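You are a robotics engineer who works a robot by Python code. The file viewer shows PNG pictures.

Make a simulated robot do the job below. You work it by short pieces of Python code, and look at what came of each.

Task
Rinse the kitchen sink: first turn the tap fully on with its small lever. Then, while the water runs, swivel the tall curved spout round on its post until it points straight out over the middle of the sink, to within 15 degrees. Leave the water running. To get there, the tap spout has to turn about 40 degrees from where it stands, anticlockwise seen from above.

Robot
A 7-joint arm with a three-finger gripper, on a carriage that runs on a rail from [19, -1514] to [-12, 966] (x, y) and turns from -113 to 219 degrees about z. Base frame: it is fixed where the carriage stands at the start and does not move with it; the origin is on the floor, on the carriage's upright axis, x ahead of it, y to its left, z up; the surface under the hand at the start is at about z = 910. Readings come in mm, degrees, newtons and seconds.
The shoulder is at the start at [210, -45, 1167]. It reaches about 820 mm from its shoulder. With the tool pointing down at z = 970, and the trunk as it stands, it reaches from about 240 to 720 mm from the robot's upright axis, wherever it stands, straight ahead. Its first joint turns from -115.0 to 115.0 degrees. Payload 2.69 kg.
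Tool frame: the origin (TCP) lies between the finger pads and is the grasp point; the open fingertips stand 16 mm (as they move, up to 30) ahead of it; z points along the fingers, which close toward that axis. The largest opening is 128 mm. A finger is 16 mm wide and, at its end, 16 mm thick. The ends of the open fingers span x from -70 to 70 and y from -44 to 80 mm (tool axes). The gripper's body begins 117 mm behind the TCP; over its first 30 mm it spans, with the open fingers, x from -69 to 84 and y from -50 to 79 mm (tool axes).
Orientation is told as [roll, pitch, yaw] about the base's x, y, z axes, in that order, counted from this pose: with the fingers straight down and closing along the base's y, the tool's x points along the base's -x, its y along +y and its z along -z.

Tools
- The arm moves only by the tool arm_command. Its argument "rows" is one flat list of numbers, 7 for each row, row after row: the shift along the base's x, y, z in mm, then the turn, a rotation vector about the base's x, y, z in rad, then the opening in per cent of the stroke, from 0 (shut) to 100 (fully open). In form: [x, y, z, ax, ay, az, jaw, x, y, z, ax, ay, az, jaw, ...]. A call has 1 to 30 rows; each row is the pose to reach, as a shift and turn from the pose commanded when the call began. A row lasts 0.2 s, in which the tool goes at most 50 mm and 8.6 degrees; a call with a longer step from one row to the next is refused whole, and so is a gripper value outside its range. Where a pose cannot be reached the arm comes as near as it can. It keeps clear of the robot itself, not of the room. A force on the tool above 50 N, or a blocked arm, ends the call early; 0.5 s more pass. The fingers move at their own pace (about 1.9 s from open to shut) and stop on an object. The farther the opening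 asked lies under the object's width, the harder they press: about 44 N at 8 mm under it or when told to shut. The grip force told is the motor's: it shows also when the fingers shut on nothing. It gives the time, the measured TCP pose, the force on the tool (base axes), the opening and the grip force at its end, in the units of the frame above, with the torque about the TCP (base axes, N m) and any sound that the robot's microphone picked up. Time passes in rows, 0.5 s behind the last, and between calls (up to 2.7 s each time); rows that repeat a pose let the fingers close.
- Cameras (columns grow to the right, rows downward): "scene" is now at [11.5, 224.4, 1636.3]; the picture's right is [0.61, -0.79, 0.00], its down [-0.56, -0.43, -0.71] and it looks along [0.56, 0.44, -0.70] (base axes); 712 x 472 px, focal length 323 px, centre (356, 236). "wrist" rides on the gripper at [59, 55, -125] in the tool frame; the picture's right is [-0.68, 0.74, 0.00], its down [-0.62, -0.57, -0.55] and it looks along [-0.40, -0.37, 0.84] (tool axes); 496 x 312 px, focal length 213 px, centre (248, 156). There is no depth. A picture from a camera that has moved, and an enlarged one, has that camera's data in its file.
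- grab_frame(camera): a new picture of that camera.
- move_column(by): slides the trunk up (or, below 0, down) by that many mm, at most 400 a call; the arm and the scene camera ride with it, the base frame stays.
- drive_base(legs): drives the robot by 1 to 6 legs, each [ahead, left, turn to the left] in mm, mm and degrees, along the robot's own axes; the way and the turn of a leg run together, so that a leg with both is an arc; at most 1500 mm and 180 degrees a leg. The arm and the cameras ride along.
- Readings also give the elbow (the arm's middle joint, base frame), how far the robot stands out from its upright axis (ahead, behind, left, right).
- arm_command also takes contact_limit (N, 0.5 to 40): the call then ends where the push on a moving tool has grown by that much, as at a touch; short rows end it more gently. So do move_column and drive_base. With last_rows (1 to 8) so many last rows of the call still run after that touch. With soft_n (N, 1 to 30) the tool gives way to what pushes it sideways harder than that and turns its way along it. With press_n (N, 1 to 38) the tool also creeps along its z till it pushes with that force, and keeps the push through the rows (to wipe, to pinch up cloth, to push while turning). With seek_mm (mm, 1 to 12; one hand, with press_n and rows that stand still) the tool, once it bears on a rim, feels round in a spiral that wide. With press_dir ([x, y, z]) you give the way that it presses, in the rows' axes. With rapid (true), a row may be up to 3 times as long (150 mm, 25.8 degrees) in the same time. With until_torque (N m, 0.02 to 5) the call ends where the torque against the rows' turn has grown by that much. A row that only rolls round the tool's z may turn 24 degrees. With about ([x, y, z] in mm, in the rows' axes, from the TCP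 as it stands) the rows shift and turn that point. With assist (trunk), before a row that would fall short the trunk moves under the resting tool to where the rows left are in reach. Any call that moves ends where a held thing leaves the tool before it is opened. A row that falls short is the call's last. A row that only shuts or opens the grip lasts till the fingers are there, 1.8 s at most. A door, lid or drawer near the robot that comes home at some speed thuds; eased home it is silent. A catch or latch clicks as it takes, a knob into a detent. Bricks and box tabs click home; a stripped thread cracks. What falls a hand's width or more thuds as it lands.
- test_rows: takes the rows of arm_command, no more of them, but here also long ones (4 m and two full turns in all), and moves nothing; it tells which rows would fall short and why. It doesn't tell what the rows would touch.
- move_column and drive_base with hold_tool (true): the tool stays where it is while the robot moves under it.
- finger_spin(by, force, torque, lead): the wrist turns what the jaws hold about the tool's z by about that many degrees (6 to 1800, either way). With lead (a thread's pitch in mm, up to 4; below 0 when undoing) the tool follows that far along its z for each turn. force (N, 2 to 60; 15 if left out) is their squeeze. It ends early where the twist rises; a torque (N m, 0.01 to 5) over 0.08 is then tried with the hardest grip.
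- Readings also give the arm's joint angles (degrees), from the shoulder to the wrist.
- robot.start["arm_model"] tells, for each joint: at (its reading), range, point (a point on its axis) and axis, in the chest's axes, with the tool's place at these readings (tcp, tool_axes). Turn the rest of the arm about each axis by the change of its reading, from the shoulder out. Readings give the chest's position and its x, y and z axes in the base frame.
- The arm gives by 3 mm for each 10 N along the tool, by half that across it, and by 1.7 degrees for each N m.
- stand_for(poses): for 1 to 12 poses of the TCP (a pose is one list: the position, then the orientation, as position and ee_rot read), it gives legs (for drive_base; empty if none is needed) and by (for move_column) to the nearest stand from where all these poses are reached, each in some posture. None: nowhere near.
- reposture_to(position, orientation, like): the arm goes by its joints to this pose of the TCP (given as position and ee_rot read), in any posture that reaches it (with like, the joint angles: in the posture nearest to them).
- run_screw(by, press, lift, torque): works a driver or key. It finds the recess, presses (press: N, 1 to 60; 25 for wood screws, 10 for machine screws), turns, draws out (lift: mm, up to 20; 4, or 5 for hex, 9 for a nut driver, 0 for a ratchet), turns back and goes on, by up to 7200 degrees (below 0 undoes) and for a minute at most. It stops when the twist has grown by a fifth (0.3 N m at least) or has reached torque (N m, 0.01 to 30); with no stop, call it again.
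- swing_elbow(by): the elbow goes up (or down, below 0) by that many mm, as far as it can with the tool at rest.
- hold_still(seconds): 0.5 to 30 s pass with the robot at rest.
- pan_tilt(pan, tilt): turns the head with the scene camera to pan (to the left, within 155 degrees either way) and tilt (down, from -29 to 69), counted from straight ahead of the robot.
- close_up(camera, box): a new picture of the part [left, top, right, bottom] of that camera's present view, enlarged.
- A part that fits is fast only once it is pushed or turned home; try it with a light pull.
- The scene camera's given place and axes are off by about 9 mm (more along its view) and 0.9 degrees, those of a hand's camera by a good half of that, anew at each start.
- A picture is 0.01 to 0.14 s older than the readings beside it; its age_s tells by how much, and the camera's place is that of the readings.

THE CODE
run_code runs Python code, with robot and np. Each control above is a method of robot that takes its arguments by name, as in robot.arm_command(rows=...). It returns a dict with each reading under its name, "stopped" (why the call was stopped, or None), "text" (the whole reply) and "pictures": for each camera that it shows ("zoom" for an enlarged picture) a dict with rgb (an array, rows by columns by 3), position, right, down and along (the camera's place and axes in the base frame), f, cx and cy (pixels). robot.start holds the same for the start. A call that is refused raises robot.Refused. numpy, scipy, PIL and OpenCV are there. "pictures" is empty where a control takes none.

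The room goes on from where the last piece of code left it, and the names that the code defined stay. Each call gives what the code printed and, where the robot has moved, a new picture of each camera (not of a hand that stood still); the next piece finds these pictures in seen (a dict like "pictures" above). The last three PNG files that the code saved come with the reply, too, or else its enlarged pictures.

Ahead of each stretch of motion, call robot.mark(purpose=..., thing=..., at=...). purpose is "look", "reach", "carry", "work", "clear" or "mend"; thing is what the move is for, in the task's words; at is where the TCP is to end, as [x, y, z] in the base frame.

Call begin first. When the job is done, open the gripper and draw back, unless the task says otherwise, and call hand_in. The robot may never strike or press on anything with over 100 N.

Request:
begin()

```text
The code runs in /workdir/runs/start0.
time: 0.0
position: [391.9, 66.4, 1326.6]
ee_rot: [0.1, 0.0, 0.0]
force: [-0.6, 0.3, -0.2]
wrist_torque: [-0.02, 0.03, -0.02]
finger_gap: 127.8
gripper_force: 0.0
joint angles: [16.8, -48.4, -3.6, 68.5, -65.2, 154.0, -33.5]
elbow: [223.3, -37.2, 1475.8]
trunk travel left (down, up): [-804.0, 186.0]
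robot x, y, heading: [1.1, 0.7, -0.1]
stands out: [472.0, 219.0, 1177.0, 1726.0]
chest position: [-1.1, -0.9, 1186.0]
chest axes: [[1.0, 0.0, 0.0], [0.0, 1.0, 0.0], [0.0, 0.0, 1.0]]
head pan, tilt: [37.9, 44.8]
at 0 s; pictures: scene, wrist
```

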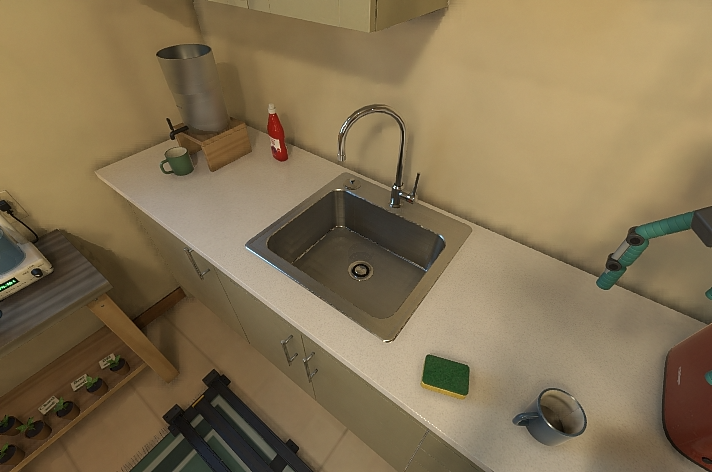

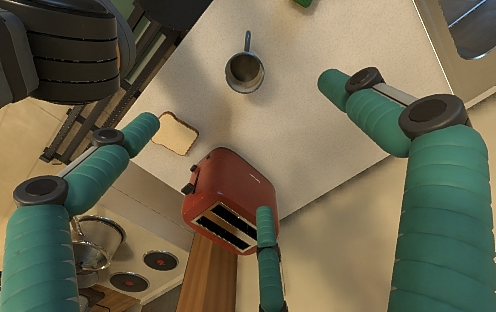

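```python
import json
for k,v in robot.start.items():
    if k not in('pictures','text'): print(k, v)
for k,p in robot.start['pictures'].items():
    print(k,{a:b for a,b in p.items() if a!='rgb'})
r=robot.close_up(camera='scene',box=[320,90,450,220])
r2=robot.close_up(camera='scene',box=[370,160,440,220])
r3=robot.close_up(camera='scene',box=[230,90,490,350])
print(r['text'])
```

```text
stopped None
time 0.0
position [391.9, 66.4, 1326.6]
ee_rot [0.1, 0.0, 0.0]
force [-0.6, 0.3, -0.2]
wrist_torque [-0.02, 0.03, -0.02]
finger_gap 127.8
gripper_force 0.0
joint angles [16.8, -48.4, -3.6, 68.5, -65.2, 154.0, -33.5]
elbow [223.3, -37.2, 1475.8]
trunk travel left (down, up) [-804.0, 186.0]
robot x, y, heading [1.1, 0.7, -0.1]
stands out [472.0, 219.0, 1177.0, 1726.0]
chest position [-1.1, -0.9, 1186.0]
chest axes [[1.0, 0.0, 0.0], [0.0, 1.0, 0.0], [0.0, 0.0, 1.0]]
head pan, tilt [37.9, 44.8]
arm_model {'at': [16.79, -48.43, -3.62, 68.51, -65.17, 154.0, -33.52], 'range': [[-112.0, 112.0], [-135.0, 135.0], [-18.0, 155.0], [2.0, 147.0], [-164.0, 164.0], [-164.0, 164.0], [-172.0, 172.0]], 'point': [[60.0, 0.0, -100.0], [210.3, -45.3, -20.0], [210.3, -45.3, 0.0], [224.7, -36.5, 288.9], [269.5, -8.9, 352.3], [391.7, 66.4, 419.6], [391.7, 66.5, 349.6]], 'axis': [[0.0, 0.0, -1.0], [0.0, 0.0, -1.0], [-0.5246, 0.8513, 0.0], [-0.5246, 0.8513, 0.0], [0.7708, 0.4751, 0.4244], [0.4788, 0.7221, -0.4993], [0.0002, 0.001, -1.0]], 'slides': [False, False, False, False, False, False, False], 'tcp': [391.7, 66.7, 139.6], 'tool_axes': [[-1.0, 0.0006, -0.0002], [0.0006, 1.0, 0.001], [0.0002, 0.001, -1.0]]}
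scene {'position': array([  11.5,  224.4, 1636.3]), 'right': array([ 0.614 , -0.7893,  0.    ]), 'down': array([-0.5565, -0.4329, -0.7092]), 'along': array([ 0.5598,  0.4354, -0.705 ]), 'f': 323.0, 'cx': 356.0, 'cy': 236.0, 'age_s': 0.05}
wrist {'position': array([ 332.6,  121.3, 1452.4]), 'right': array([0.6769, 0.736 , 0.0013]), 'down': array([ 0.6154, -0.5671,  0.5474]), 'along': array([ 0.4036, -0.3698, -0.8368]), 'f': 212.7, 'cx': 248.0, 'cy': 156.0, 'age_s': 0.03}
3.63 times; it has an f, cx and cy of its own
at 0 s; pictures: 002_zoom.png, 003_zoom.png, 004_zoom.png
```

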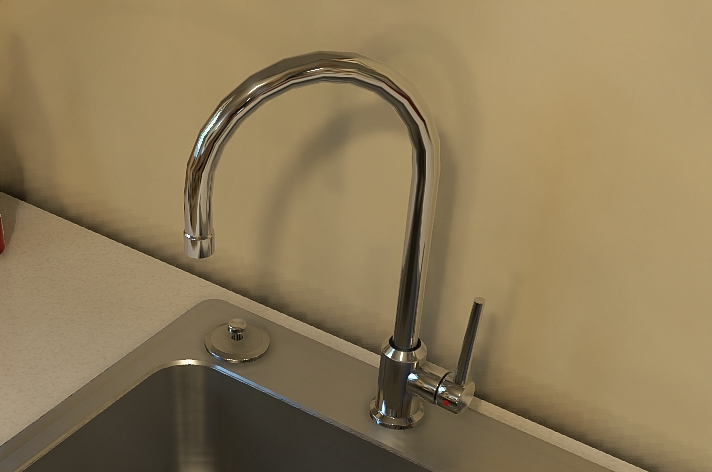

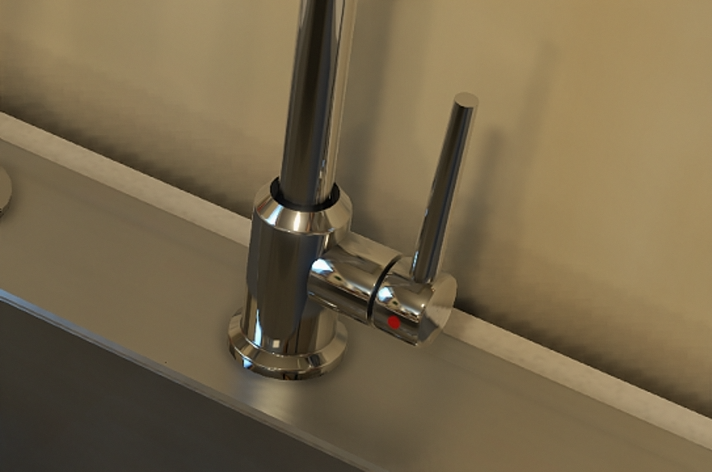

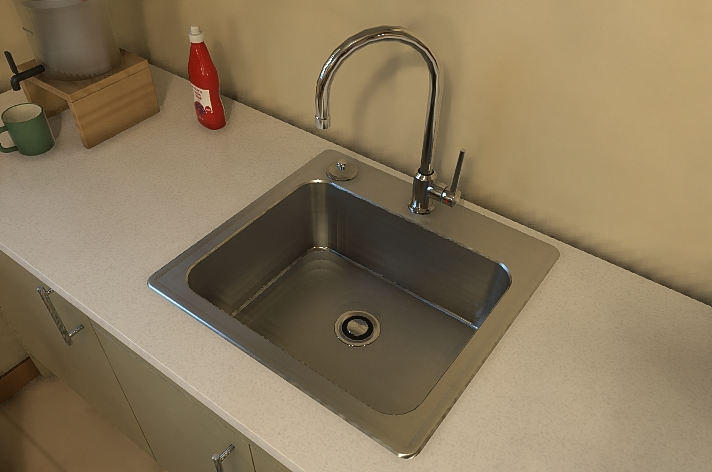

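```python
Z1=r['pictures']['zoom'];Z2=r2['pictures']['zoom'];Z3=r3['pictures']['zoom']
S0=robot.start['pictures']['scene']
def ray(p,u,v):
    d=np.array(p['along'])+np.array(p['right'])*(u-p['cx'])/p['f']+np.array(p['down'])*(v-p['cy'])/p['f']
    return np.array(p['position'],float),d/np.linalg.norm(d)
def onz(p,u,v,z):
    o,d=ray(p,u,v);return o+d*(z-o[2])/d[2]
def onx(p,u,v,x):
    o,d=ray(p,u,v);return o+d*(x-o[0])/d[0]
def ony(p,u,v,y):
    o,d=ray(p,u,v);return o+d*(y-o[1])/d[1]
def proj(p,P):
    d=np.array(P,float)-p['position'];z=d@p['along']
    return np.array([p['cx']+p['f']*(d@p['right'])/z,p['cy']+p['f']*(d@p['down'])/z])
np.set_printoptions(precision=1,suppress=True)
for n,uv in dict(FL=(146,283),FR=(410,460),BR=(562,250),BL=(328,148),post=(421,208),plug=(342,172)).items():
    print(n,onz(Z3,*uv,912))
print('drain',onz(Z3,357,327,750), onz(Z3,357,327,720))
b=onz(Z2,288,340,915);print('base',b)
for n,uv in dict(bodytop=(305,192),hubend=(437,310),levbot=(423,280),levtop=(466,100)).items():
    print(n,onx(Z2,*uv,b[0]))
print('top of straight',onx(Z1,426,160,b[0]))
for z in (1100,1130,1160,1190): print(onz(Z1,199,255,z))
print('counter edge',onz(S0,96,172,910),onz(S0,490,471,910),'wall',onz(S0,480,227,910),onz(S0,690,318,910),onz(S0,300,148,910))
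print('cabinet corner',[onx(S0,447,8,x) for x in (800,830)], [onx(S0,371,32,x) for x in (450,500,550)])
```

```text
FL [340.9 916.9 912. ]
FR [349.4 385.3 912. ]
BR [852.3 392.5 912. ]
BL [845.9 930.8 912. ]
post [796.7 657.3 912. ]
plug [795.1 851.5 912. ]
drain [590.6 654.5 750. ] [610.2 669.  720. ]
base [801.1 658.2 915. ]
bodytop [801.1 658.1 995.8]
hubend [801.1 588.9 965.7]
levbot [801.1 597.4 977.6]
levtop [ 801.1  591.2 1069.5]
top of straight [ 801.1  657.8 1176.9]
[ 671.9  793.6 1100. ]
[ 634.9  761.8 1130. ]
[ 598.   729.9 1160. ]
[ 561.   698.1 1190. ]
counter edge [ 237.7 1712.5  910. ] [255.2 101.3 910. ] wall [871.1 377.5 910. ] [ 876.  -178.3  910. ] [ 870.  1203.9  910. ]
cabinet corner [array([ 800. ,  587.7, 1493.1]), array([ 830. ,  601.5, 1487.7])] [array([ 450. ,  538. , 1516.3]), array([ 500. ,  573.8, 1502.7]), array([ 550. ,  609.5, 1489. ])]
at 0 s; pictures: none, as the robot has not moved
```

```python
from scipy.spatial.transform import Rotation as Rot
R0=np.diag([-1.,1,-1])
def Rof(e): return Rot.from_euler('xyz',e,degrees=True).as_matrix()@R0
def Eof(R): return Rot.from_matrix(R@R0.T).as_euler('xyz',degrees=True)
poses=[[800,592,1055,0,-35,20],[730,592,1030,0,-50,20],[800,545,1045,0,-35,20],[660,775,1200,0,-70,-30],[615,657,1200,0,-70,10]]
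for p in poses: print(p,robot.stand_for(poses=[p])['text'])
print(robot.stand_for(poses=poses)['text'])
a=robot.close_up(camera='scene',box=[385,165,430,212])
b_=robot.close_up(camera='scene',box=[180,0,480,120])
c=robot.close_up(camera='scene',box=[580,190,712,310])
```

```text
[800, 592, 1055, 0, -35, 20] legs: [[-5.9, 462.4, 0.0], [0.0, 0.0, 15.0]]
by: 100.0
[730, 592, 1030, 0, -50, 20] legs: [[-3.6, 285.6, 0.0]]
by: 0.0
[800, 545, 1045, 0, -35, 20] legs: [[-5.7, 449.9, 0.0], [0.0, 0.0, 15.0]]
by: 100.0
[660, 775, 1200, 0, -70, -30] legs: [[-7.8, 609.5, 0.0]]
by: 0.0
[615, 657, 1200, 0, -70, 10] legs: [[-3.6, 285.6, 0.0]]
by: 0.0
legs: [[-6.8, 529.7, 0.0], [0.0, 0.0, 15.0]]
by: 100.0
at 0 s; pictures: scene, wrist, 011_zoom.png, 012_zoom.png, 013_zoom.png
```

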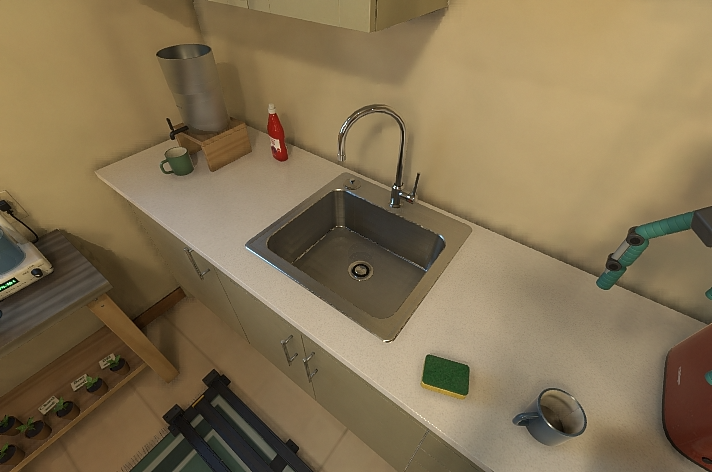

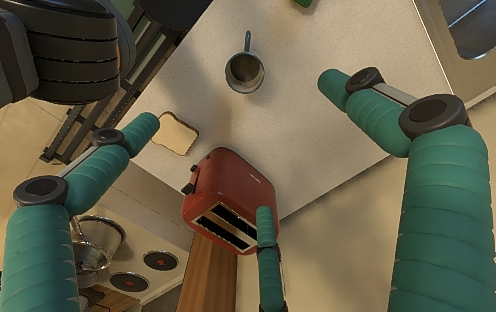

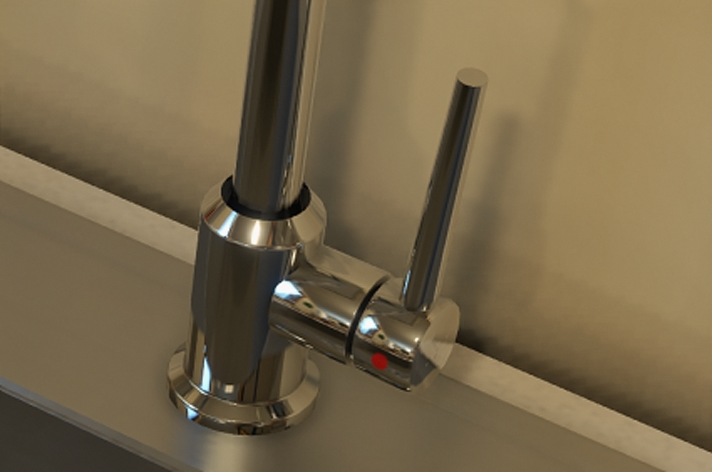

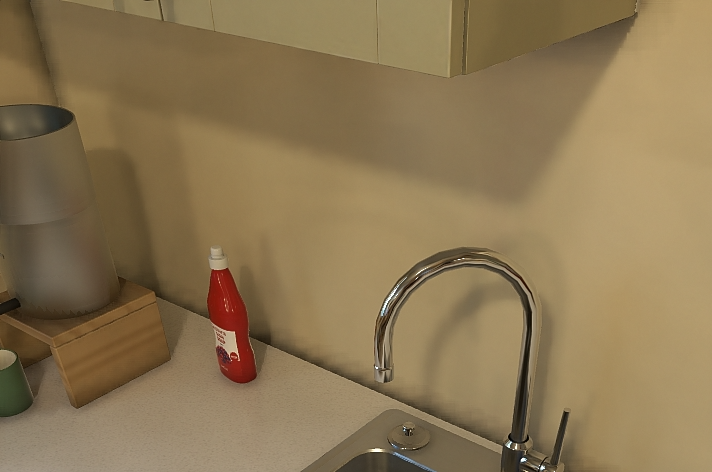

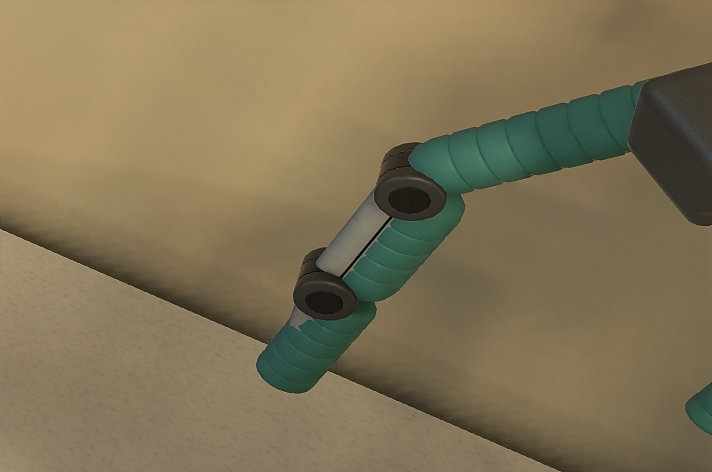

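```python
from scipy.optimize import least_squares
AM=robot.start['arm_model']
q0=np.array(AM['at']);rng=np.array(AM['range']);PT=np.array(AM['point']);AX=np.array(AM['axis']);AX/=np.linalg.norm(AX,axis=1)[:,None]
def fk(q,chest):
    R=np.eye(3);t=np.zeros(3);pts=[]
    for i in range(7):
        pts.append(R@PT[i]+t+chest)
        Ri=Rot.from_rotvec(AX[i]*np.radians(q[i]-q0[i])).as_matrix()
        t=R@(PT[i]-Ri@PT[i])+t;R=R@Ri
    return R@np.array(AM['tcp'])+t+chest,R@np.array(AM['tool_axes']).T,np.array(pts)
def ik(P,R,chest,qi):
    def f(q):
        p,Rr,_=fk(q,chest)
        return np.r_[p-P,300*Rot.from_matrix(Rr@R.T).as_rotvec(),0.02*(q-qi)]
    s=least_squares(f,np.clip(qi,rng[:,0]+.1,rng[:,1]-.1),bounds=(rng[:,0],rng[:,1]))
    return s.x,np.linalg.norm(s.fun[:6])
def follow(P0,Ra,P1,Rb,chest,q,n=10):
    rv=Rot.from_matrix(Rb@Ra.T).as_rotvec();em=0
    for s in np.linspace(0,1,n+1)[1:]:
        q,e=ik(P0+(P1-P0)*s,Rot.from_rotvec(rv*s).as_matrix()@Ra,chest,q);em=max(em,e)
    return q,em
for by in (450,550):
  chest=np.array([-7,by,1186.])
  for e in ([0,-35,20],[0,-45,20],[0,-55,20],[0,-65,10],[0,-50,0]):
    P0,Ra,_=fk(q0,chest)
    q,em=follow(P0,Ra,np.array([800,592,1055.]),Rof(e),chest,q0)
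    print(by,e,q,round(em,1),fk(q,chest)[2][[3,5]].tolist().__repr__()[:0],fk(q,chest)[2][3],fk(q,chest)[2][5])
```

```text
450 [0, -35, 20] [ 23.  -41.2  51.2  60.6  -8.   38.5 -13. ] 0.0  [ 431.2  465.5 1338.5] [ 649.1  537.1 1284.4]
450 [0, -45, 20] [ 30.8 -50.7  48.5  74.3  -3.3  14.   -3.7] 0.0  [ 412.  451. 1350.] [ 614.   524.3 1253. ]
450 [0, -55, 20] [ 15.2 -30.6  42.5  98.4  -8.9 -18.7  15.2] 0.0  [ 416.4  467.3 1374.3] [ 584.5  513.6 1215.7]
450 [0, -65, 10] [  66.2  -95.4   67.5   53.6 -110.2   20.7  108.9] 0.0  [ 359.9  442.  1263.6] [ 550.1  548.  1173.4]
450 [0, -50, 0] [ 32.6 -62.1  51.7  72.4 -74.2  28.   78.1] 0.0  [ 400.4  487.2 1336.5] [ 585.6  592.  1235. ]
550 [0, -35, 20] [ 32.5 -41.3  49.6  64.    2.3  37.7 -29.1] 0.0  [ 424.1  502.4 1345.4] [ 649.1  537.1 1284.4]
550 [0, -45, 20] [ 46.7 -57.8  50.4  70.4  19.1  18.3 -33.8] 0.0  [ 399.8  482.4 1342.1] [ 614.   524.3 1253. ]
550 [0, -55, 20] [ 71.3 -84.4  62.   54.8  31.2  11.6 -40.6] 0.0  [ 366.6  462.7 1289.7] [ 584.5  513.6 1215.7]
550 [0, -65, 10] [  86.3 -103.9   72.5   42.2  -87.8    8.    87. ] 0.1  [ 334.3  479.4 1238.9] [ 550.1  548.  1173.4]
550 [0, -50, 0] [ 47.7 -68.   50.7  74.5 -72.2  19.4  75. ] 0.0  [ 388.   518.9 1340.8] [ 585.6  592.  1235. ]
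at 0 s; pictures: none, as the robot has not moved
```

```python
robot.mark(purpose='reach',thing='tap lever',at=[386,526,1327])
d=robot.drive_base(legs=[[-5.8,460,0]]);print(d['text'])
d=robot.pan_tilt(pan=0,tilt=36);print(d['text'])
S1=robot.grab_frame(camera='scene')['pictures']['scene']
print({a:b for a,b in S1.items() if a!='rgb'})
for P in ([801,592,1070],[801,658,915],[660,783,1110]): print(proj(S1,P))
```

```text
time: 3.1
position: [384.5, 524.0, 1326.3]
ee_rot: [0.0, 0.0, 0.0]
force: [0.2, 0.8, 0.1]
wrist_torque: [-0.01, -0.05, -0.04]
finger_gap: 127.8
gripper_force: 0.0
joint angles: [16.8, -48.4, -3.6, 68.5, -65.2, 154.0, -33.5]
elbow: [219.6, 420.0, 1476.5]
trunk travel left (down, up): [-804.0, 186.0]
robot x, y, heading: [-7.2, 460.6, -0.1]
stands out: [471.0, 219.0, 720.0, 2183.0]
chest position: [-6.5, 457.2, 1186.6]
chest axes: [[1.0, 0.0001, 0.0003], [-0.0001, 1.0, -0.0005], [-0.0003, 0.0005, 1.0]]
head pan, tilt: [37.9, 44.8]
time: 4.5
position: [384.8, 523.7, 1326.2]
ee_rot: [0.1, 0.0, 0.0]
force: [0.3, 0.1, -0.3]
wrist_torque: [0.0, 0.01, 0.02]
finger_gap: 127.8
gripper_force: 0.0
joint angles: [16.8, -48.4, -3.6, 68.5, -65.2, 154.0, -33.5]
elbow: [219.6, 420.0, 1476.5]
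trunk travel left (down, up): [-804.0, 186.0]
robot x, y, heading: [-7.2, 460.9, -0.1]
stands out: [472.0, 218.0, 720.0, 2183.0]
chest position: [-6.2, 457.0, 1186.6]
chest axes: [[1.0, 0.0, 0.0], [0.0, 1.0, 0.0], [0.0, 0.0, 1.0]]
head pan, tilt: [0.0, 36.0]
{'position': array([  31.6,  626.3, 1650.9]), 'right': array([ 0., -1.,  0.]), 'down': array([-0.6, -0. , -0.8]), 'along': array([ 0.8,  0. , -0.6]), 'f': 323.0, 'cx': 356.0, 'cy': 236.0, 'age_s': 0.039}
[367.6 242. ]
[346.4 279.9]
[294.9 262.7]
at 5 s; pictures: scene, wrist
```

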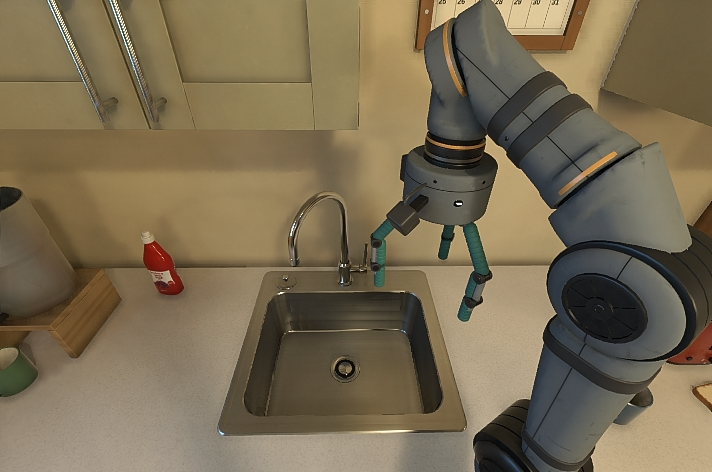

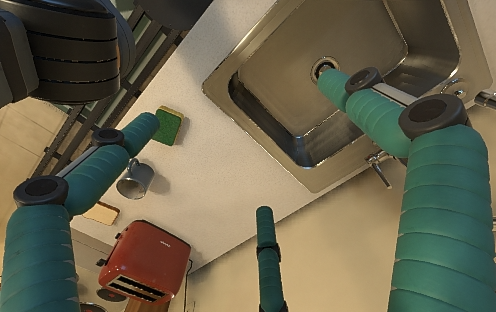

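```python
A1=robot.close_up(camera='scene',box=[270,180,400,295])['pictures']['zoom']
A2=robot.close_up(camera='scene',box=[325,235,385,290])['pictures']['zoom']
W1=robot.close_up(camera='wrist',box=[345,135,420,200])['pictures']['zoom']
```

```text
at 5 s; pictures: 019_zoom.png, 020_zoom.png, 021_zoom.png
```

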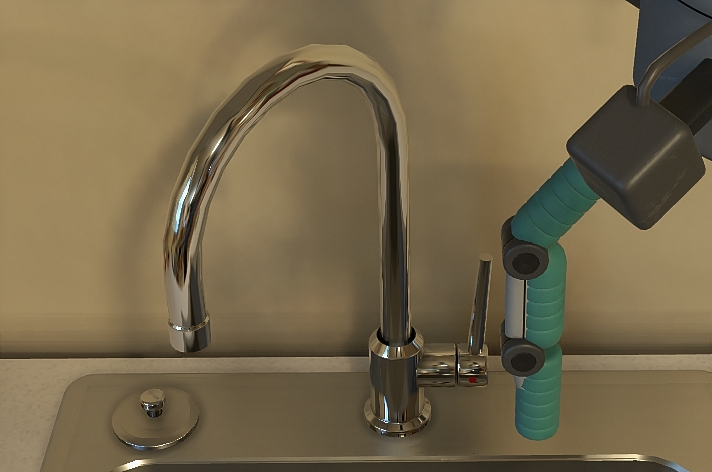

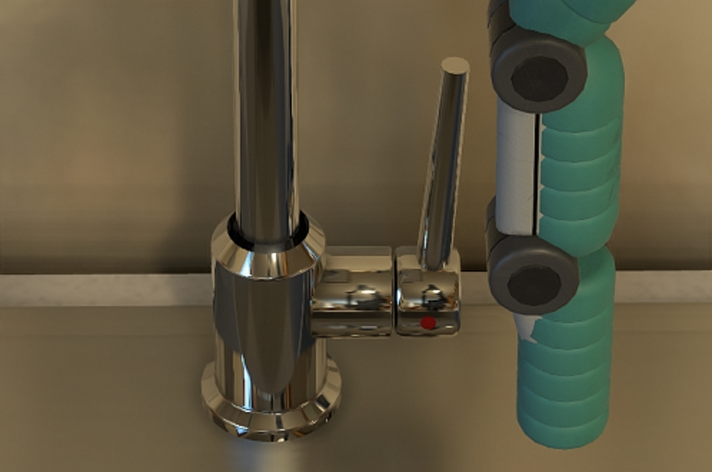

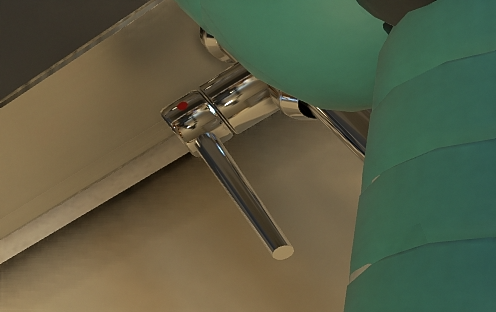

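```python
def tri(obs):
    A=np.zeros((3,3));bb=np.zeros(3);L=[]
    for p,u,v in obs:
        o,d=ray(p,u,v);M=np.eye(3)-np.outer(d,d);A+=M;bb+=M@o;L.append((M,o))
    X=np.linalg.solve(A,bb);return X,np.array([np.linalg.norm(M@(X-o)) for M,o in L])
print('levtop',tri([(Z2,466,100),(A2,455,65)]),tri([(Z2,466,100),(A2,455,65),(W1,283,252)]))
print('dot',tri([(Z2,394,322),(A2,428,323)]),tri([(Z2,394,322),(A2,428,323),(W1,182,105)]))
print('levbot',tri([(Z2,422,277),(A2,434,264)]),tri([(Z2,422,277),(A2,434,264),(W1,205,141)]))
print('bodytop',tri([(Z2,305,190),(A2,268,228)]))
print('base',tri([(Z2,288,343),(A2,271,398)]))
print('nozzle ring',tri([(Z1,199,234),(A1,189,322)]))
print('plug top',tri([(Z1,237,324),(A1,152,396)]))
print('cab corner',tri([(S0,370,32),(S1,359,129)]))
print('sink FL',tri([(Z3,146,283),(S1,217,435)]),'FR',tri([(Z3,410,460),(S1,468,431)]))
print('drain',tri([(Z3,357,327),(S1,345,369)]))
print('wall',onz(A1,250,357,910))
print('dia lever',27/A2['f']*960,'spout',36/A1['f']*800)
```

```text
levtop (array([ 808.6,  595. , 1063.1]), array([0.8, 0.8])) (array([ 812.1,  596.1, 1062.4]), array([0.6, 2.5, 3.1]))
dot (array([791. , 603.3, 957.4]), array([1., 1.])) (array([795.2, 604.4, 955.5]), array([0.5, 2.6, 2.7]))
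levbot (array([806.4, 601. , 973. ]), array([1.1, 1.1])) (array([811.3, 602.2, 971.2]), array([0.8, 3.3, 3.8]))
bodytop (array([807.1, 662.1, 990.1]), array([1.4, 1.4]))
base (array([807.9, 662.6, 904.5]), array([2., 2.]))
nozzle ring (array([ 657.6,  781.8, 1128.9]), array([2.1, 2.1]))
plug top (array([798.6, 854.9, 933.2]), array([0.6, 0.6]))
cab corner (array([ 563.1,  621.6, 1483.4]), array([1.6, 1.6]))
sink FL (array([340.7, 921.6, 906.4]), array([2.5, 2.5])) FR (array([348.7, 386.3, 907.2]), array([2.7, 2.7]))
drain (array([596.7, 660.3, 737.2]), array([1.9, 1.9]))
wall [870.  788.3 910. ]
dia lever 9.349637485120658 spout 21.721095105211553
at 5 s; pictures: none, as the robot has not moved
```

```python
cur={'P':np.array(d['position'],float),'R':Rof(d['ee_rot']),'j':100.}
def mkrows(poses):
    rows=[]
    for P,R,j in poses:
        rows+=list(np.array(P)-cur['P'])+list(Rot.from_matrix(R@cur['R'].T).as_rotvec())+[j]
    return [float(x) for x in rows]
def line(P,R,j,n,via=None,ease=True):
    out=[];rv=Rot.from_matrix(R@cur['R'].T).as_rotvec()
    from math import comb
    C=[cur['P']]+[np.array(v,float) for v in (via or [])]+[np.array(P,float)];m=len(C)-1
    for k in range(1,n+1):
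        s=k/n
        if ease: s=0.3*s+0.7*(0.5-0.5*np.cos(np.pi*s))
        p=sum(comb(m,i)*s**i*(1-s)**(m-i)*C[i] for i in range(m+1))
        out.append((p,Rot.from_rotvec(rv*s).as_matrix()@cur['R'],cur['j']+(j-cur['j'])*s))
    return out
def run(poses,**kw):
    global last
    last=robot.arm_command(rows=mkrows(poses),**kw);print(last['text'])
    if last['stopped'] or 'soft_n' in kw: cur.update(P=np.array(last['position'],float),R=Rof(last['ee_rot']),j=poses[-1][2])
    else: cur.update(P=np.array(poses[-1][0],float),R=poses[-1][1],j=poses[-1][2])
    return last
Rl=Rof([0,-42,3])
G=np.array([808,593,1036.])
pre=G-Rl[:,2]*85
ps=line(pre,Rl,32,14)
chest=np.array(d['chest position']);q=q0.copy()
for P,R,j in ps:
    q,e=ik(P,R,chest,q);print(P,q,round(e,1),fk(q,chest)[2][5])
print(robot.test_rows(rows=mkrows(ps))['text'])
```

```text
[ 395.9  525.7 1319.3] [ 16.8 -48.2  -3.6  70.5 -59.4 146.4 -27.7] 0.0 [ 389.7  525.  1599.3]
[ 413.2  528.8 1308.6] [ 17.  -48.1  -3.2  73.2 -53.1 136.6 -21.1] 0.0 [ 397.4  527.9 1588.2]
[ 436.3  533.  1294.3] [ 17.4 -48.2  -2.4  76.5 -47.  125.5 -14.4] 0.0 [ 407.6  531.7 1572.8]
[ 464.5  538.1 1276.8] [ 18.1 -48.6  -1.   80.1 -41.7 113.7  -8. ] 0.0 [ 420.1  536.3 1553.3]
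[ 496.7  543.9 1256.9] [ 18.9 -49.2   1.   83.6 -37.4 101.2  -2. ] 0.0 [ 434.6  541.5 1529.9]
[ 531.6  550.3 1235.2] [ 19.9 -49.8   3.8  86.9 -34.   88.7   3.9] 0.0 [ 450.7  547.  1503.3]
[ 568.   556.9 1212.7] [ 20.9 -50.4   7.4  89.4 -31.9  76.3   9.6] 0.0 [ 467.8  552.7 1474.1]
[ 604.4  563.4 1190.1] [ 21.7 -50.9  11.6  91.2 -31.   64.7  15.4] 0.0 [ 485.5  558.3 1443.6]
[ 639.3  569.8 1168.5] [ 22.4 -51.1  16.3  91.9 -31.6  54.2  21.4] 0.0 [ 503.   563.6 1413. ]
[ 671.5  575.6 1148.5] [ 22.8 -50.9  21.1  91.8 -33.6  45.3  27.7] 0.0 [ 519.8  568.5 1383.8]
[ 699.7  580.7 1131.1] [ 23.  -50.7  25.7  90.9 -37.   38.2  34.3] 0.0 [ 535.   572.7 1357.4]
[ 722.8  584.9 1116.8] [ 23.2 -50.6  29.8  89.4 -41.2  33.1  40.7] 0.0 [ 547.8  576.1 1335.2]
[ 740.1  588.  1106. ] [ 23.6 -50.7  33.2  87.7 -45.4  29.9  46.1] 0.0 [ 557.7  578.6 1318.3]
[ 751.2  590.  1099.2] [ 24.  -51.   35.4  86.3 -48.5  28.2  49.9] 0.0 [ 564.2  580.2 1307.3]
every row is in reach
at 5 s; pictures: scene, wrist
```

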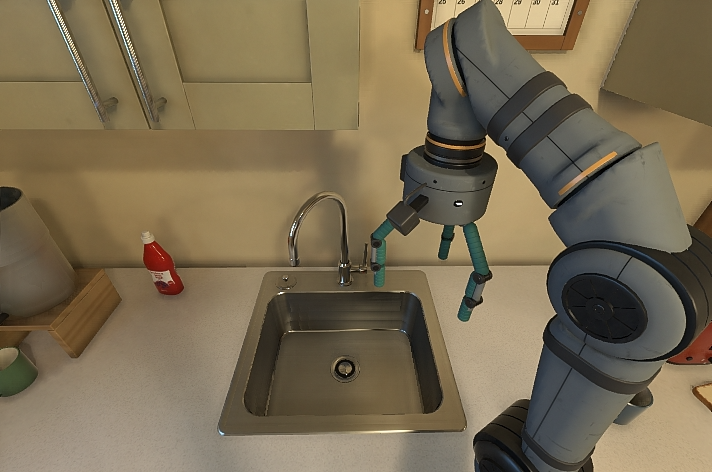

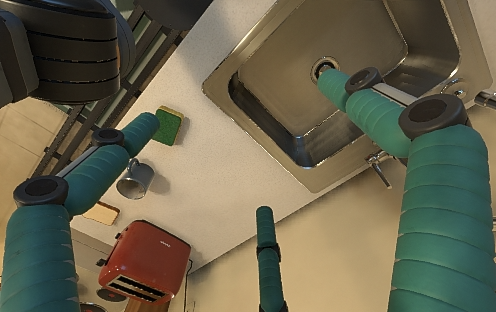

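```python
robot.mark(purpose='reach',thing='tap lever',at=[float(x) for x in G])
ps=line(pre,Rl,32,14,via=[[560,555,1185]])
run(ps)
Wp=last['pictures']['wrist']
print(proj(Wp,[808,595,1064]),proj(Wp,[807,602,955]))
W2=robot.close_up(camera='wrist',box=[150,60,360,200])['pictures']['zoom']
```

```text
time: 7.8
position: [750.0, 589.9, 1098.7]
ee_rot: [-0.2, -41.7, 2.9]
force: [0.4, 0.6, -0.2]
wrist_torque: [-0.01, 0.0, 0.04]
finger_gap: 40.4
gripper_force: 0.1
joint angles: [18.6, -44.1, 33.5, 89.9, -48.6, 26.2, 50.3]
elbow: [372.6, 489.0, 1404.5]
joints allow a turn about the tool's z of: [160.0, -220.0]
trunk travel left (down, up): [-804.0, 186.0]
robot x, y, heading: [-7.2, 460.9, -0.1]
stands out: [804.0, 219.0, 720.0, 2183.0]
chest position: [-5.8, 458.0, 1184.7]
chest axes: [[1.0, 0.0, 0.0], [0.0, 1.0, 0.0], [0.0, 0.0, 1.0]]
head pan, tilt: [0.0, 36.0]
Traceback (most recent call last):
  File "code9", line 4, in <module>
    Wp=last['pictures']['wrist']
       ~~~~~~~~~~~~~~~~^^^^^^^^^
KeyError: 'wrist'
at 8 s; pictures: scene, wrist
```

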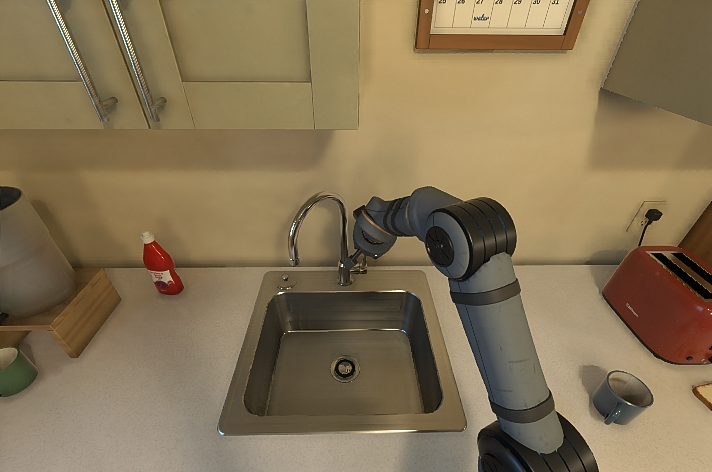

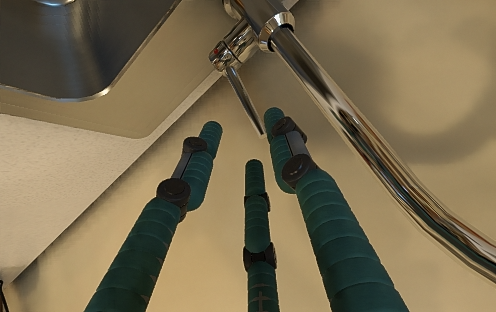

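```python
W2=robot.close_up(camera='wrist',box=[130,0,370,151])['pictures']['zoom']
W3=robot.close_up(camera='wrist',box=[190,20,285,80])['pictures']['zoom']
print(proj(W2,[808,595,1064]),proj(W2,[791,603,957]),proj(W3,[791,603,957]))
```

```text
[273.8 269.7] [176.2  94.2] [132.2 133. ]
at 8 s; pictures: 026_zoom.png, 027_zoom.png
```

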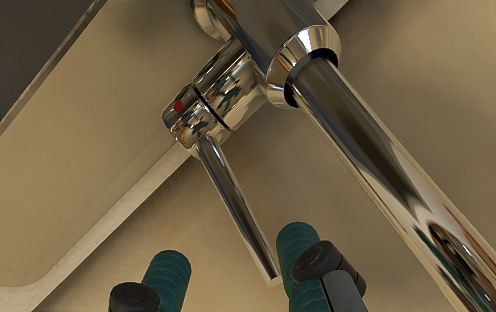

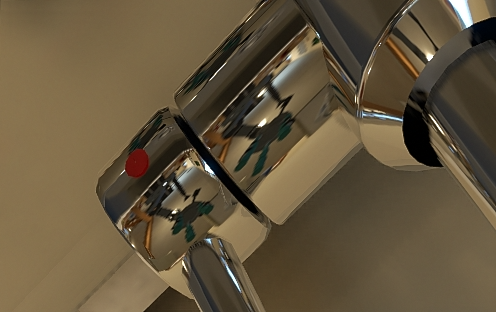

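```python
print('levtop',tri([(Z2,466,100),(A2,455,65),(W1,283,252),(W2,274,281)]),tri([(W1,283,252),(W2,274,281)]))
print('dot',tri([(Z2,394,322),(A2,428,323),(W1,182,105),(W3,137,163)]),tri([(W1,182,105),(W3,137,163)]))
print('levbot',tri([(Z2,422,277),(A2,434,264),(W1,205,141),(W3,206,256)]),tri([(W1,205,141),(W3,206,256)]))
print('bodytop',tri([(Z2,305,190),(A2,268,228),(W2,312,79)]))
# check wrist camera calibration with finger tips
Wf=seen['wrist'];Rm=Rof(last['ee_rot']);Pm=np.array(last['position'])
for zt in (22,26,30):
  print(zt,[proj(W2,Pm+Rm@np.array([28.2*np.cos(a),28.2*np.sin(a),zt])) for a in np.radians([90,-30,210])],[proj(Wf,Pm+Rm@np.array([28.2*np.cos(a),28.2*np.sin(a),zt])) for a in np.radians([90,-30,210])])
```

```text
levtop (array([ 804.8,  594.5, 1068.5]), array([2.2, 2.8, 3.6, 2.2])) (array([ 801. ,  595.4, 1073.3]), array([1.8, 1.8]))
dot (array([791.2, 602.8, 960.3]), array([1.3, 3.3, 3.1, 3.5])) (array([775.8, 604. , 980.3]), array([0.4, 0.4]))
levbot (array([807.5, 600.8, 975.8]), array([1.7, 4. , 3.7, 3.2])) (array([795.2, 601.9, 991.5]), array([0.6, 0.6]))
bodytop (array([806.7, 661.1, 992.4]), array([0.1, 3. , 3.1]))
22 [array([299.1, 241. ]), array([167.8, 267.8]), array([255.7, 346.6])] [array([274.7, 116.6]), array([211.2, 129.6]), array([253.7, 167.8])]
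26 [array([298. , 236.6]), array([169.3, 263. ]), array([255.5, 341. ])] [array([274.2, 114.5]), array([211.9, 127.3]), array([253.6, 165. ])]
30 [array([296.8, 232.5]), array([170.8, 258.5]), array([255.3, 335.5])] [array([273.6, 112.5]), array([212.6, 125.1]), array([253.5, 162.4])]
at 8 s; pictures: none, as the robot has not moved
```

```python
G=np.array([805.5,590.5,1040.])
robot.mark(purpose='reach',thing='tap lever',at=[float(x) for x in G])
ps=line(G,Rl,32,7)
ps[-2]=(ps[-2][0],ps[-2][1],28);ps[-1]=(ps[-1][0],ps[-1][1],22)
run(ps)
W4=robot.close_up(camera='wrist',box=[130,20,370,171])['pictures']['zoom']
```

```text
time: 9.6
position: [806.1, 591.3, 1040.8]
ee_rot: [-0.3, -41.8, 2.9]
force: [0.0, 0.2, -0.8]
wrist_torque: [-0.01, 0.01, 0.07]
finger_gap: 28.2
gripper_force: 0.1
joint angles: [15.0, -36.7, 47.4, 77.7, -46.7, 22.2, 48.0]
elbow: [425.1, 504.5, 1354.5]
joints allow a turn about the tool's z of: [160.0, -220.0]
trunk travel left (down, up): [-804.0, 186.0]
robot x, y, heading: [-7.2, 460.9, -0.1]
stands out: [855.0, 219.0, 720.0, 2183.0]
chest position: [-5.9, 458.0, 1184.7]
chest axes: [[1.0, 0.0, 0.0001], [0.0, 1.0, 0.0], [-0.0001, 0.0, 1.0]]
head pan, tilt: [0.0, 36.0]
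at 10 s; pictures: scene, wrist, 029_zoom.png
```

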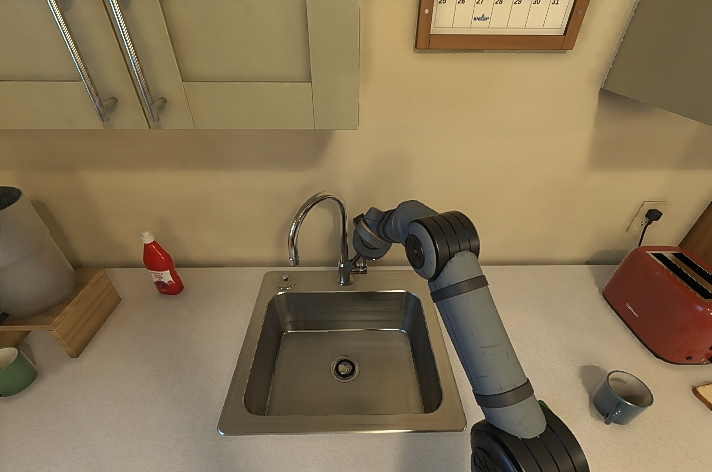

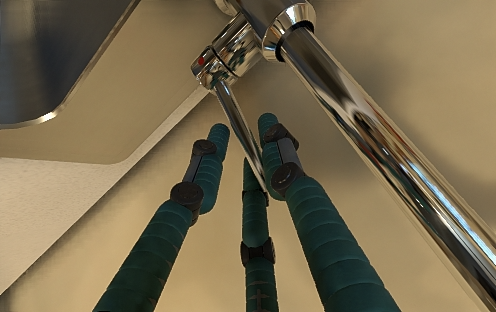

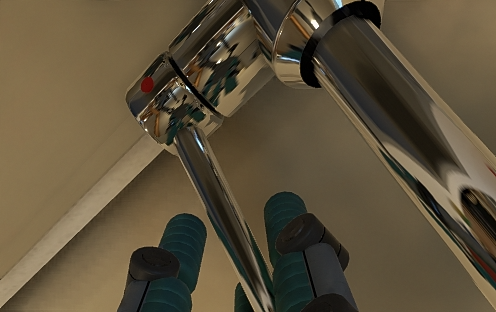

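```python
def arc(piv,axis,angs,j,frac=1.0):
    out=[];piv=np.array(piv,float);axis=np.array(axis,float);axis/=np.linalg.norm(axis)
    for a in angs:
        Q=Rot.from_rotvec(axis*np.radians(a)).as_matrix()
        out.append((piv+Q@(cur['P']-piv),Rot.from_rotvec(axis*np.radians(a*frac)).as_matrix()@cur['R'],j))
    return out
def chk(ps):
    q=np.array(last['joint angles']);ch=np.array(last['chest position'])
    for P,R,j in ps:
        q,e=ik(P,R,ch,q);pt=fk(q,ch)[2];print(np.array(P),Eof(R),q,round(e,1),pt[3],pt[5])
for fr in (1,.4):
    chk(arc([806,608,958],[1,0,0],np.arange(5,46,8),22,fr));print()
chk(arc([806,608,958],[0,-1,0],np.arange(5,66,8),22,1))
```

```text
[ 805.5  583.4 1038.2] [  6.7 -42.1  -1.5] [ 18.1 -37.5  46.6  80.4 -37.8  15.3  44.9] 0.0 [ 422.9  486.7 1356.7] [ 618.4  555.5 1244.6]
[ 805.5  572.5 1034. ] [ 17.4 -41.4  -8.6] [ 32.1 -50.3  50.4  75.   -8.5  12.1  22.2] 0.0 [ 418.6  450.5 1340.8] [ 618.4  516.2 1234.5]
[ 805.5  562.3 1028.3] [ 27.7 -39.7 -15.3] [ 50.3 -67.2  59.1  60.1  16.5  17.2  -0.1] 0.0 [ 407.5  414.3 1302.2] [ 618.5  478.6 1219.1]
[ 805.5  552.9 1021.2] [ 37.4 -37.2 -21.4] [ 62.  -76.2  67.6  46.6  32.3  23.5 -14. ] 0.0 [ 398.4  387.8 1261.9] [ 618.5  443.5 1198.5]
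[ 805.5  544.7 1013. ] [ 46.4 -33.9 -26.6] [ 68.8 -79.9  75.4  35.4  43.8  29.6 -23.2] 0.0 [ 392.4  367.1 1223.1] [ 618.4  411.6 1173.3]
[ 805.5  537.6 1003.6] [ 54.7 -30.  -31. ] [ 72.  -80.3  82.8  26.   53.3  35.3 -30. ] 0.0 [ 388.9  350.2 1185.9] [ 618.4  383.5 1143.8]

[ 805.5  583.4 1038.2] [  2.7 -42.1   1.2] [ 16.9 -37.3  46.8  79.6 -44.2  18.5  48.1] 0.0 [ 423.1  493.7 1355.8] [ 618.5  566.4 1245.8]
[ 805.5  572.5 1034. ] [  7.  -42.1  -1.7] [ 19.1 -37.4  46.6  81.4 -37.   13.6  44.4] 0.0 [ 423.6  479.6 1356.4] [ 618.4  543.9 1240.3]
[ 805.5  562.3 1028.3] [ 11.3 -41.9  -4.6] [ 23.4 -40.1  47.6  81.5 -24.5   9.8  35.1] 0.0 [ 424.   463.7 1352.5] [ 618.4  522.2 1232.7]
[ 805.5  552.9 1021.2] [ 15.6 -41.6  -7.4] [ 32.7 -49.2  51.   76.9  -8.    9.6  20.8] 0.0 [ 421.3  443.  1338.4] [ 618.4  501.5 1223.1]
[ 805.5  544.7 1013. ] [ 19.8 -41.1 -10.2] [ 42.9 -59.2  55.8  69.3   6.   11.8   7.8] 0.0 [ 416.1  423.1 1317.1] [ 618.5  482.  1211.7]
[ 805.5  537.6 1003.6] [ 23.9 -40.4 -12.9] [ 51.4 -66.8  60.9  61.4  16.5  14.6  -2.2] 0.0 [ 410.6  406.6 1293.6] [ 618.5  464.  1198.5]

[ 798.4  590.5 1039.6] [ -0.4 -47.    3.3] [ 32.5 -59.4  51.4  73.9 -66.   23.4  69.3] 0.0 [ 406.2  485.3 1336.6] [ 593.9  580.7 1230.7]
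[ 787.1  590.5 1037.8] [ -1.2 -55.    3.9] [ 53.6 -84.8  60.1  63.4 -85.1  27.5  86.7] 0.0 [ 375.2  469.8 1297.7] [ 558.   580.7 1198.5]
[ 776.1  590.5 1034.4] [ -2.4 -63.    4.9] [  69.4 -102.3   69.    53.  -100.4   31.3   98.6] 0.0 [ 345.2  463.3 1255.1] [ 526.9  580.7 1161.6]
[ 765.8  590.5 1029.5] [ -4.5 -70.9   6.8] [  81.3 -114.5   78.    42.9 -114.5   35.4  108.3] 0.0 [ 319.   461.  1210.2] [ 501.3  580.7 1120.8]
[ 756.3  590.5 1023.2] [ -9.3 -78.8  11.6] [  88.5 -122.    87.    33.4 -127.3   40.6  116. ] 0.0 [ 299.1  460.1 1164.5] [ 481.6  580.7 1076.8]
[ 747.7  590.5 1015.6] [-34.9 -86.3  37. ] [  90.2 -124.2   96.    24.9 -138.8   47.8  121.5] 0.0 [ 287.5  458.7 1119.9] [ 468.2  580.7 1030.5]
[ 740.2  590.5 1006.9] [-154.2  -84.5  156.1] [  85.9 -121.1  104.6   17.9 -148.9   57.2  124.6] 0.0 [ 285.4  456.5 1078.5] [461.4 580.7 982.8]
[734.  590.5 997.3] [-168.5  -76.8  170.2] [  76.5 -113.1  112.7   12.8 -158.4   68.6  125.6] 0.0 [ 292.7  455.3 1041.4] [461.3 580.7 934.6]
at 10 s; pictures: none, as the robot has not moved
```

```python
ps=arc([806,608,958],[1,0.012,0],np.arange(2,31,2),22,0.4)
ps=[(P,R,22 if i<6 else 26 if i<10 else 30) for i,(P,R,j) in enumerate(ps)]
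robot.mark(purpose='work',thing='tap lever',at=[float(x) for x in ps[-1][0]])
run(ps,contact_limit=9)
W5=robot.close_up(camera='wrist',box=[130,20,370,211])['pictures']['zoom']
A3=robot.close_up(camera='scene',box=[260,180,420,380])['pictures']['zoom']
```

```text
time: 11.3
position: [806.6, 587.7, 1037.2]
ee_rot: [5.3, -42.1, -0.5]
force: [0.1, 2.8, -0.1]
wrist_torque: [0.03, 0.01, 0.0]
finger_gap: 28.9
gripper_force: 1.4
joint angles: [17.0, -36.9, 47.0, 79.7, -40.2, 16.5, 46.2]
elbow: [425.9, 493.6, 1357.2]
joints allow a turn about the tool's z of: [150.0, -220.0]
trunk travel left (down, up): [-803.0, 187.0]
robot x, y, heading: [-7.2, 460.8, -0.1]
stands out: [855.0, 218.0, 720.0, 2183.0]
chest position: [-5.8, 458.4, 1184.7]
chest axes: [[1.0, -0.0002, 0.0], [0.0002, 1.0, -0.0005], [0.0, 0.0005, 1.0]]
head pan, tilt: [0.0, 36.0]
stopped in row 6: the force on the tool changed by as much as was asked; the commanded pose now lies on the row's line, as far along as the tool got
at 11 s; pictures: scene, wrist, 032_zoom.png, 033_zoom.png
```

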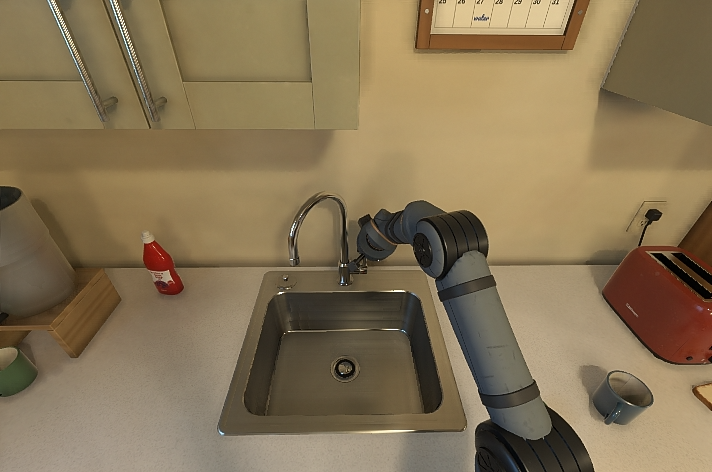

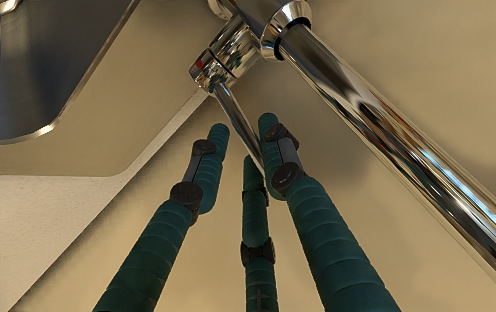

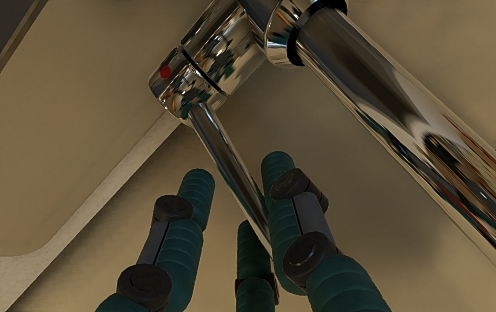

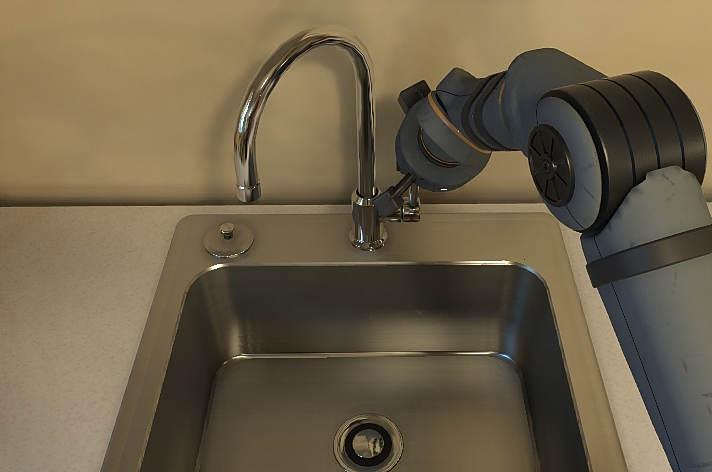

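```python
obs={'top':[('s',Z2,466,100),('s',A2,455,65),('w',W1,283,252),('w',W2,274,281)],
'dot':[('s',Z2,394,322),('s',A2,428,323),('w',W1,182,105),('w',W3,137,163),('w',W4,147,85),('w',W5,165,72)],
'bot':[('s',Z2,422,277),('s',A2,434,264),('w',W1,205,141),('w',W3,206,256),('w',W4,190,138)],
'body':[('s',Z2,305,190),('s',A2,268,228),('w',W2,312,79),('w',W4,342,43)]}
def adj(p,x):
    B=np.array([p['right'],p['down'],p['along']]).T;B2=B@Rot.from_rotvec(np.radians(x[3:])).as_matrix()
    return dict(p,position=np.array(p['position'])+B@x[:3],right=B2[:,0],down=B2[:,1],along=B2[:,2])
names=list(obs)
def f(x):
    res=list(x[:3]/6)+list(x[3:6]/.55)+list(x[6:9]/3)+list(x[9:12]/.3)
    for i,n in enumerate(names):
        for c,p,u,v in obs[n]:
            res+=list((proj(adj(p,x[:6] if c=='s' else x[6:12]),x[12+3*i:15+3*i])-[u,v])/2.5)
    return np.array(res)
x0=np.r_[np.zeros(12),805,595,1067,791,603,960,807,601,975,807,661,992]
s=least_squares(f,x0);print(s.x[:12],s.cost);cal=s.x[:12]
C=np.sqrt(np.diag(np.linalg.inv(s.jac.T@s.jac)))
for i,n in enumerate(names):print(n,s.x[12+3*i:15+3*i],C[12+3*i:15+3*i])
```

```text
[ 0.9 -2.3  6.2  0.2  0.   0.1  1.5 -0.9 -0.  -0.1 -0.3  0.3] 5.567589838092621
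top [ 806.9  594.2 1070. ] [3.3 2.4 3.4]
dot [789.1 602.4 966.6] [2.9 2.4 3.9]
bot [805.9 600.5 981.1] [3.2 2.4 3.8]
body [805.7 660.7 997.6] [4.5 2.5 4.5]
at 11 s; pictures: none, as the robot has not moved
```

```python
PIV=np.array([806,602,965.]);AXF=[0.012,-1,0]
robot.mark(purpose='work',thing='tap lever',at=[768,592,1026])
Pg=np.array([806.6,592.3,1037.2])
run([(cur['P']+[0,2.5,0],cur['R'],17),(Pg,cur['R'],11)])
if last['gripper_force']>8 and np.linalg.norm(last['force'])<15:
    ps=arc(PIV,AXF,np.arange(2.5,33,2.5),11,1.0)
    run(ps,contact_limit=12)
W6=robot.close_up(camera='wrist',box=[130,20,370,211])['pictures']['zoom']
A4=robot.close_up(camera='scene',box=[260,180,420,380])['pictures']['zoom']
```

```text
time: 12.2
position: [806.1, 592.4, 1037.3]
ee_rot: [4.7, -41.9, -0.2]
force: [0.5, 3.8, 0.3]
wrist_torque: [-0.34, 0.03, -0.07]
finger_gap: 19.1
gripper_force: 25.2
joint angles: [16.1, -36.6, 47.2, 79.0, -40.3, 17.8, 45.7]
elbow: [423.8, 496.9, 1353.7]
joints allow a turn about the tool's z of: [150.0, -220.0]
trunk travel left (down, up): [-803.0, 187.0]
robot x, y, heading: [-7.2, 460.9, -0.1]
stands out: [851.0, 219.0, 720.0, 2183.0]
chest position: [-6.6, 458.6, 1185.3]
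chest axes: [[1.0, 0.0, -0.0003], [0.0, 1.0, -0.0006], [0.0003, 0.0006, 1.0]]
head pan, tilt: [0.0, 36.0]
time: 15.1
position: [768.7, 591.9, 1028.4]
ee_rot: [6.2, -74.7, -1.4]
force: [1.0, 3.8, -0.2]
wrist_torque: [-0.21, -0.2, -0.12]
finger_gap: 19.1
gripper_force: 24.5
joint angles: [85.4, -117.1, 82.3, 37.8, -123.8, 33.3, 119.0]
elbow: [315.3, 452.3, 1188.6]
joints allow a turn about the tool's z of: [90.0, -320.0]
trunk travel left (down, up): [-803.0, 187.0]
robot x, y, heading: [-7.1, 460.9, -0.1]
stands out: [809.0, 219.0, 720.0, 2183.0]
chest position: [-6.1, 458.5, 1182.6]
chest axes: [[1.0, 0.0001, 0.0001], [-0.0001, 1.0, -0.0007], [-0.0001, 0.0007, 1.0]]
head pan, tilt: [0.0, 36.0]
at 15 s; pictures: scene, wrist, 037_zoom.png, 038_zoom.png
```

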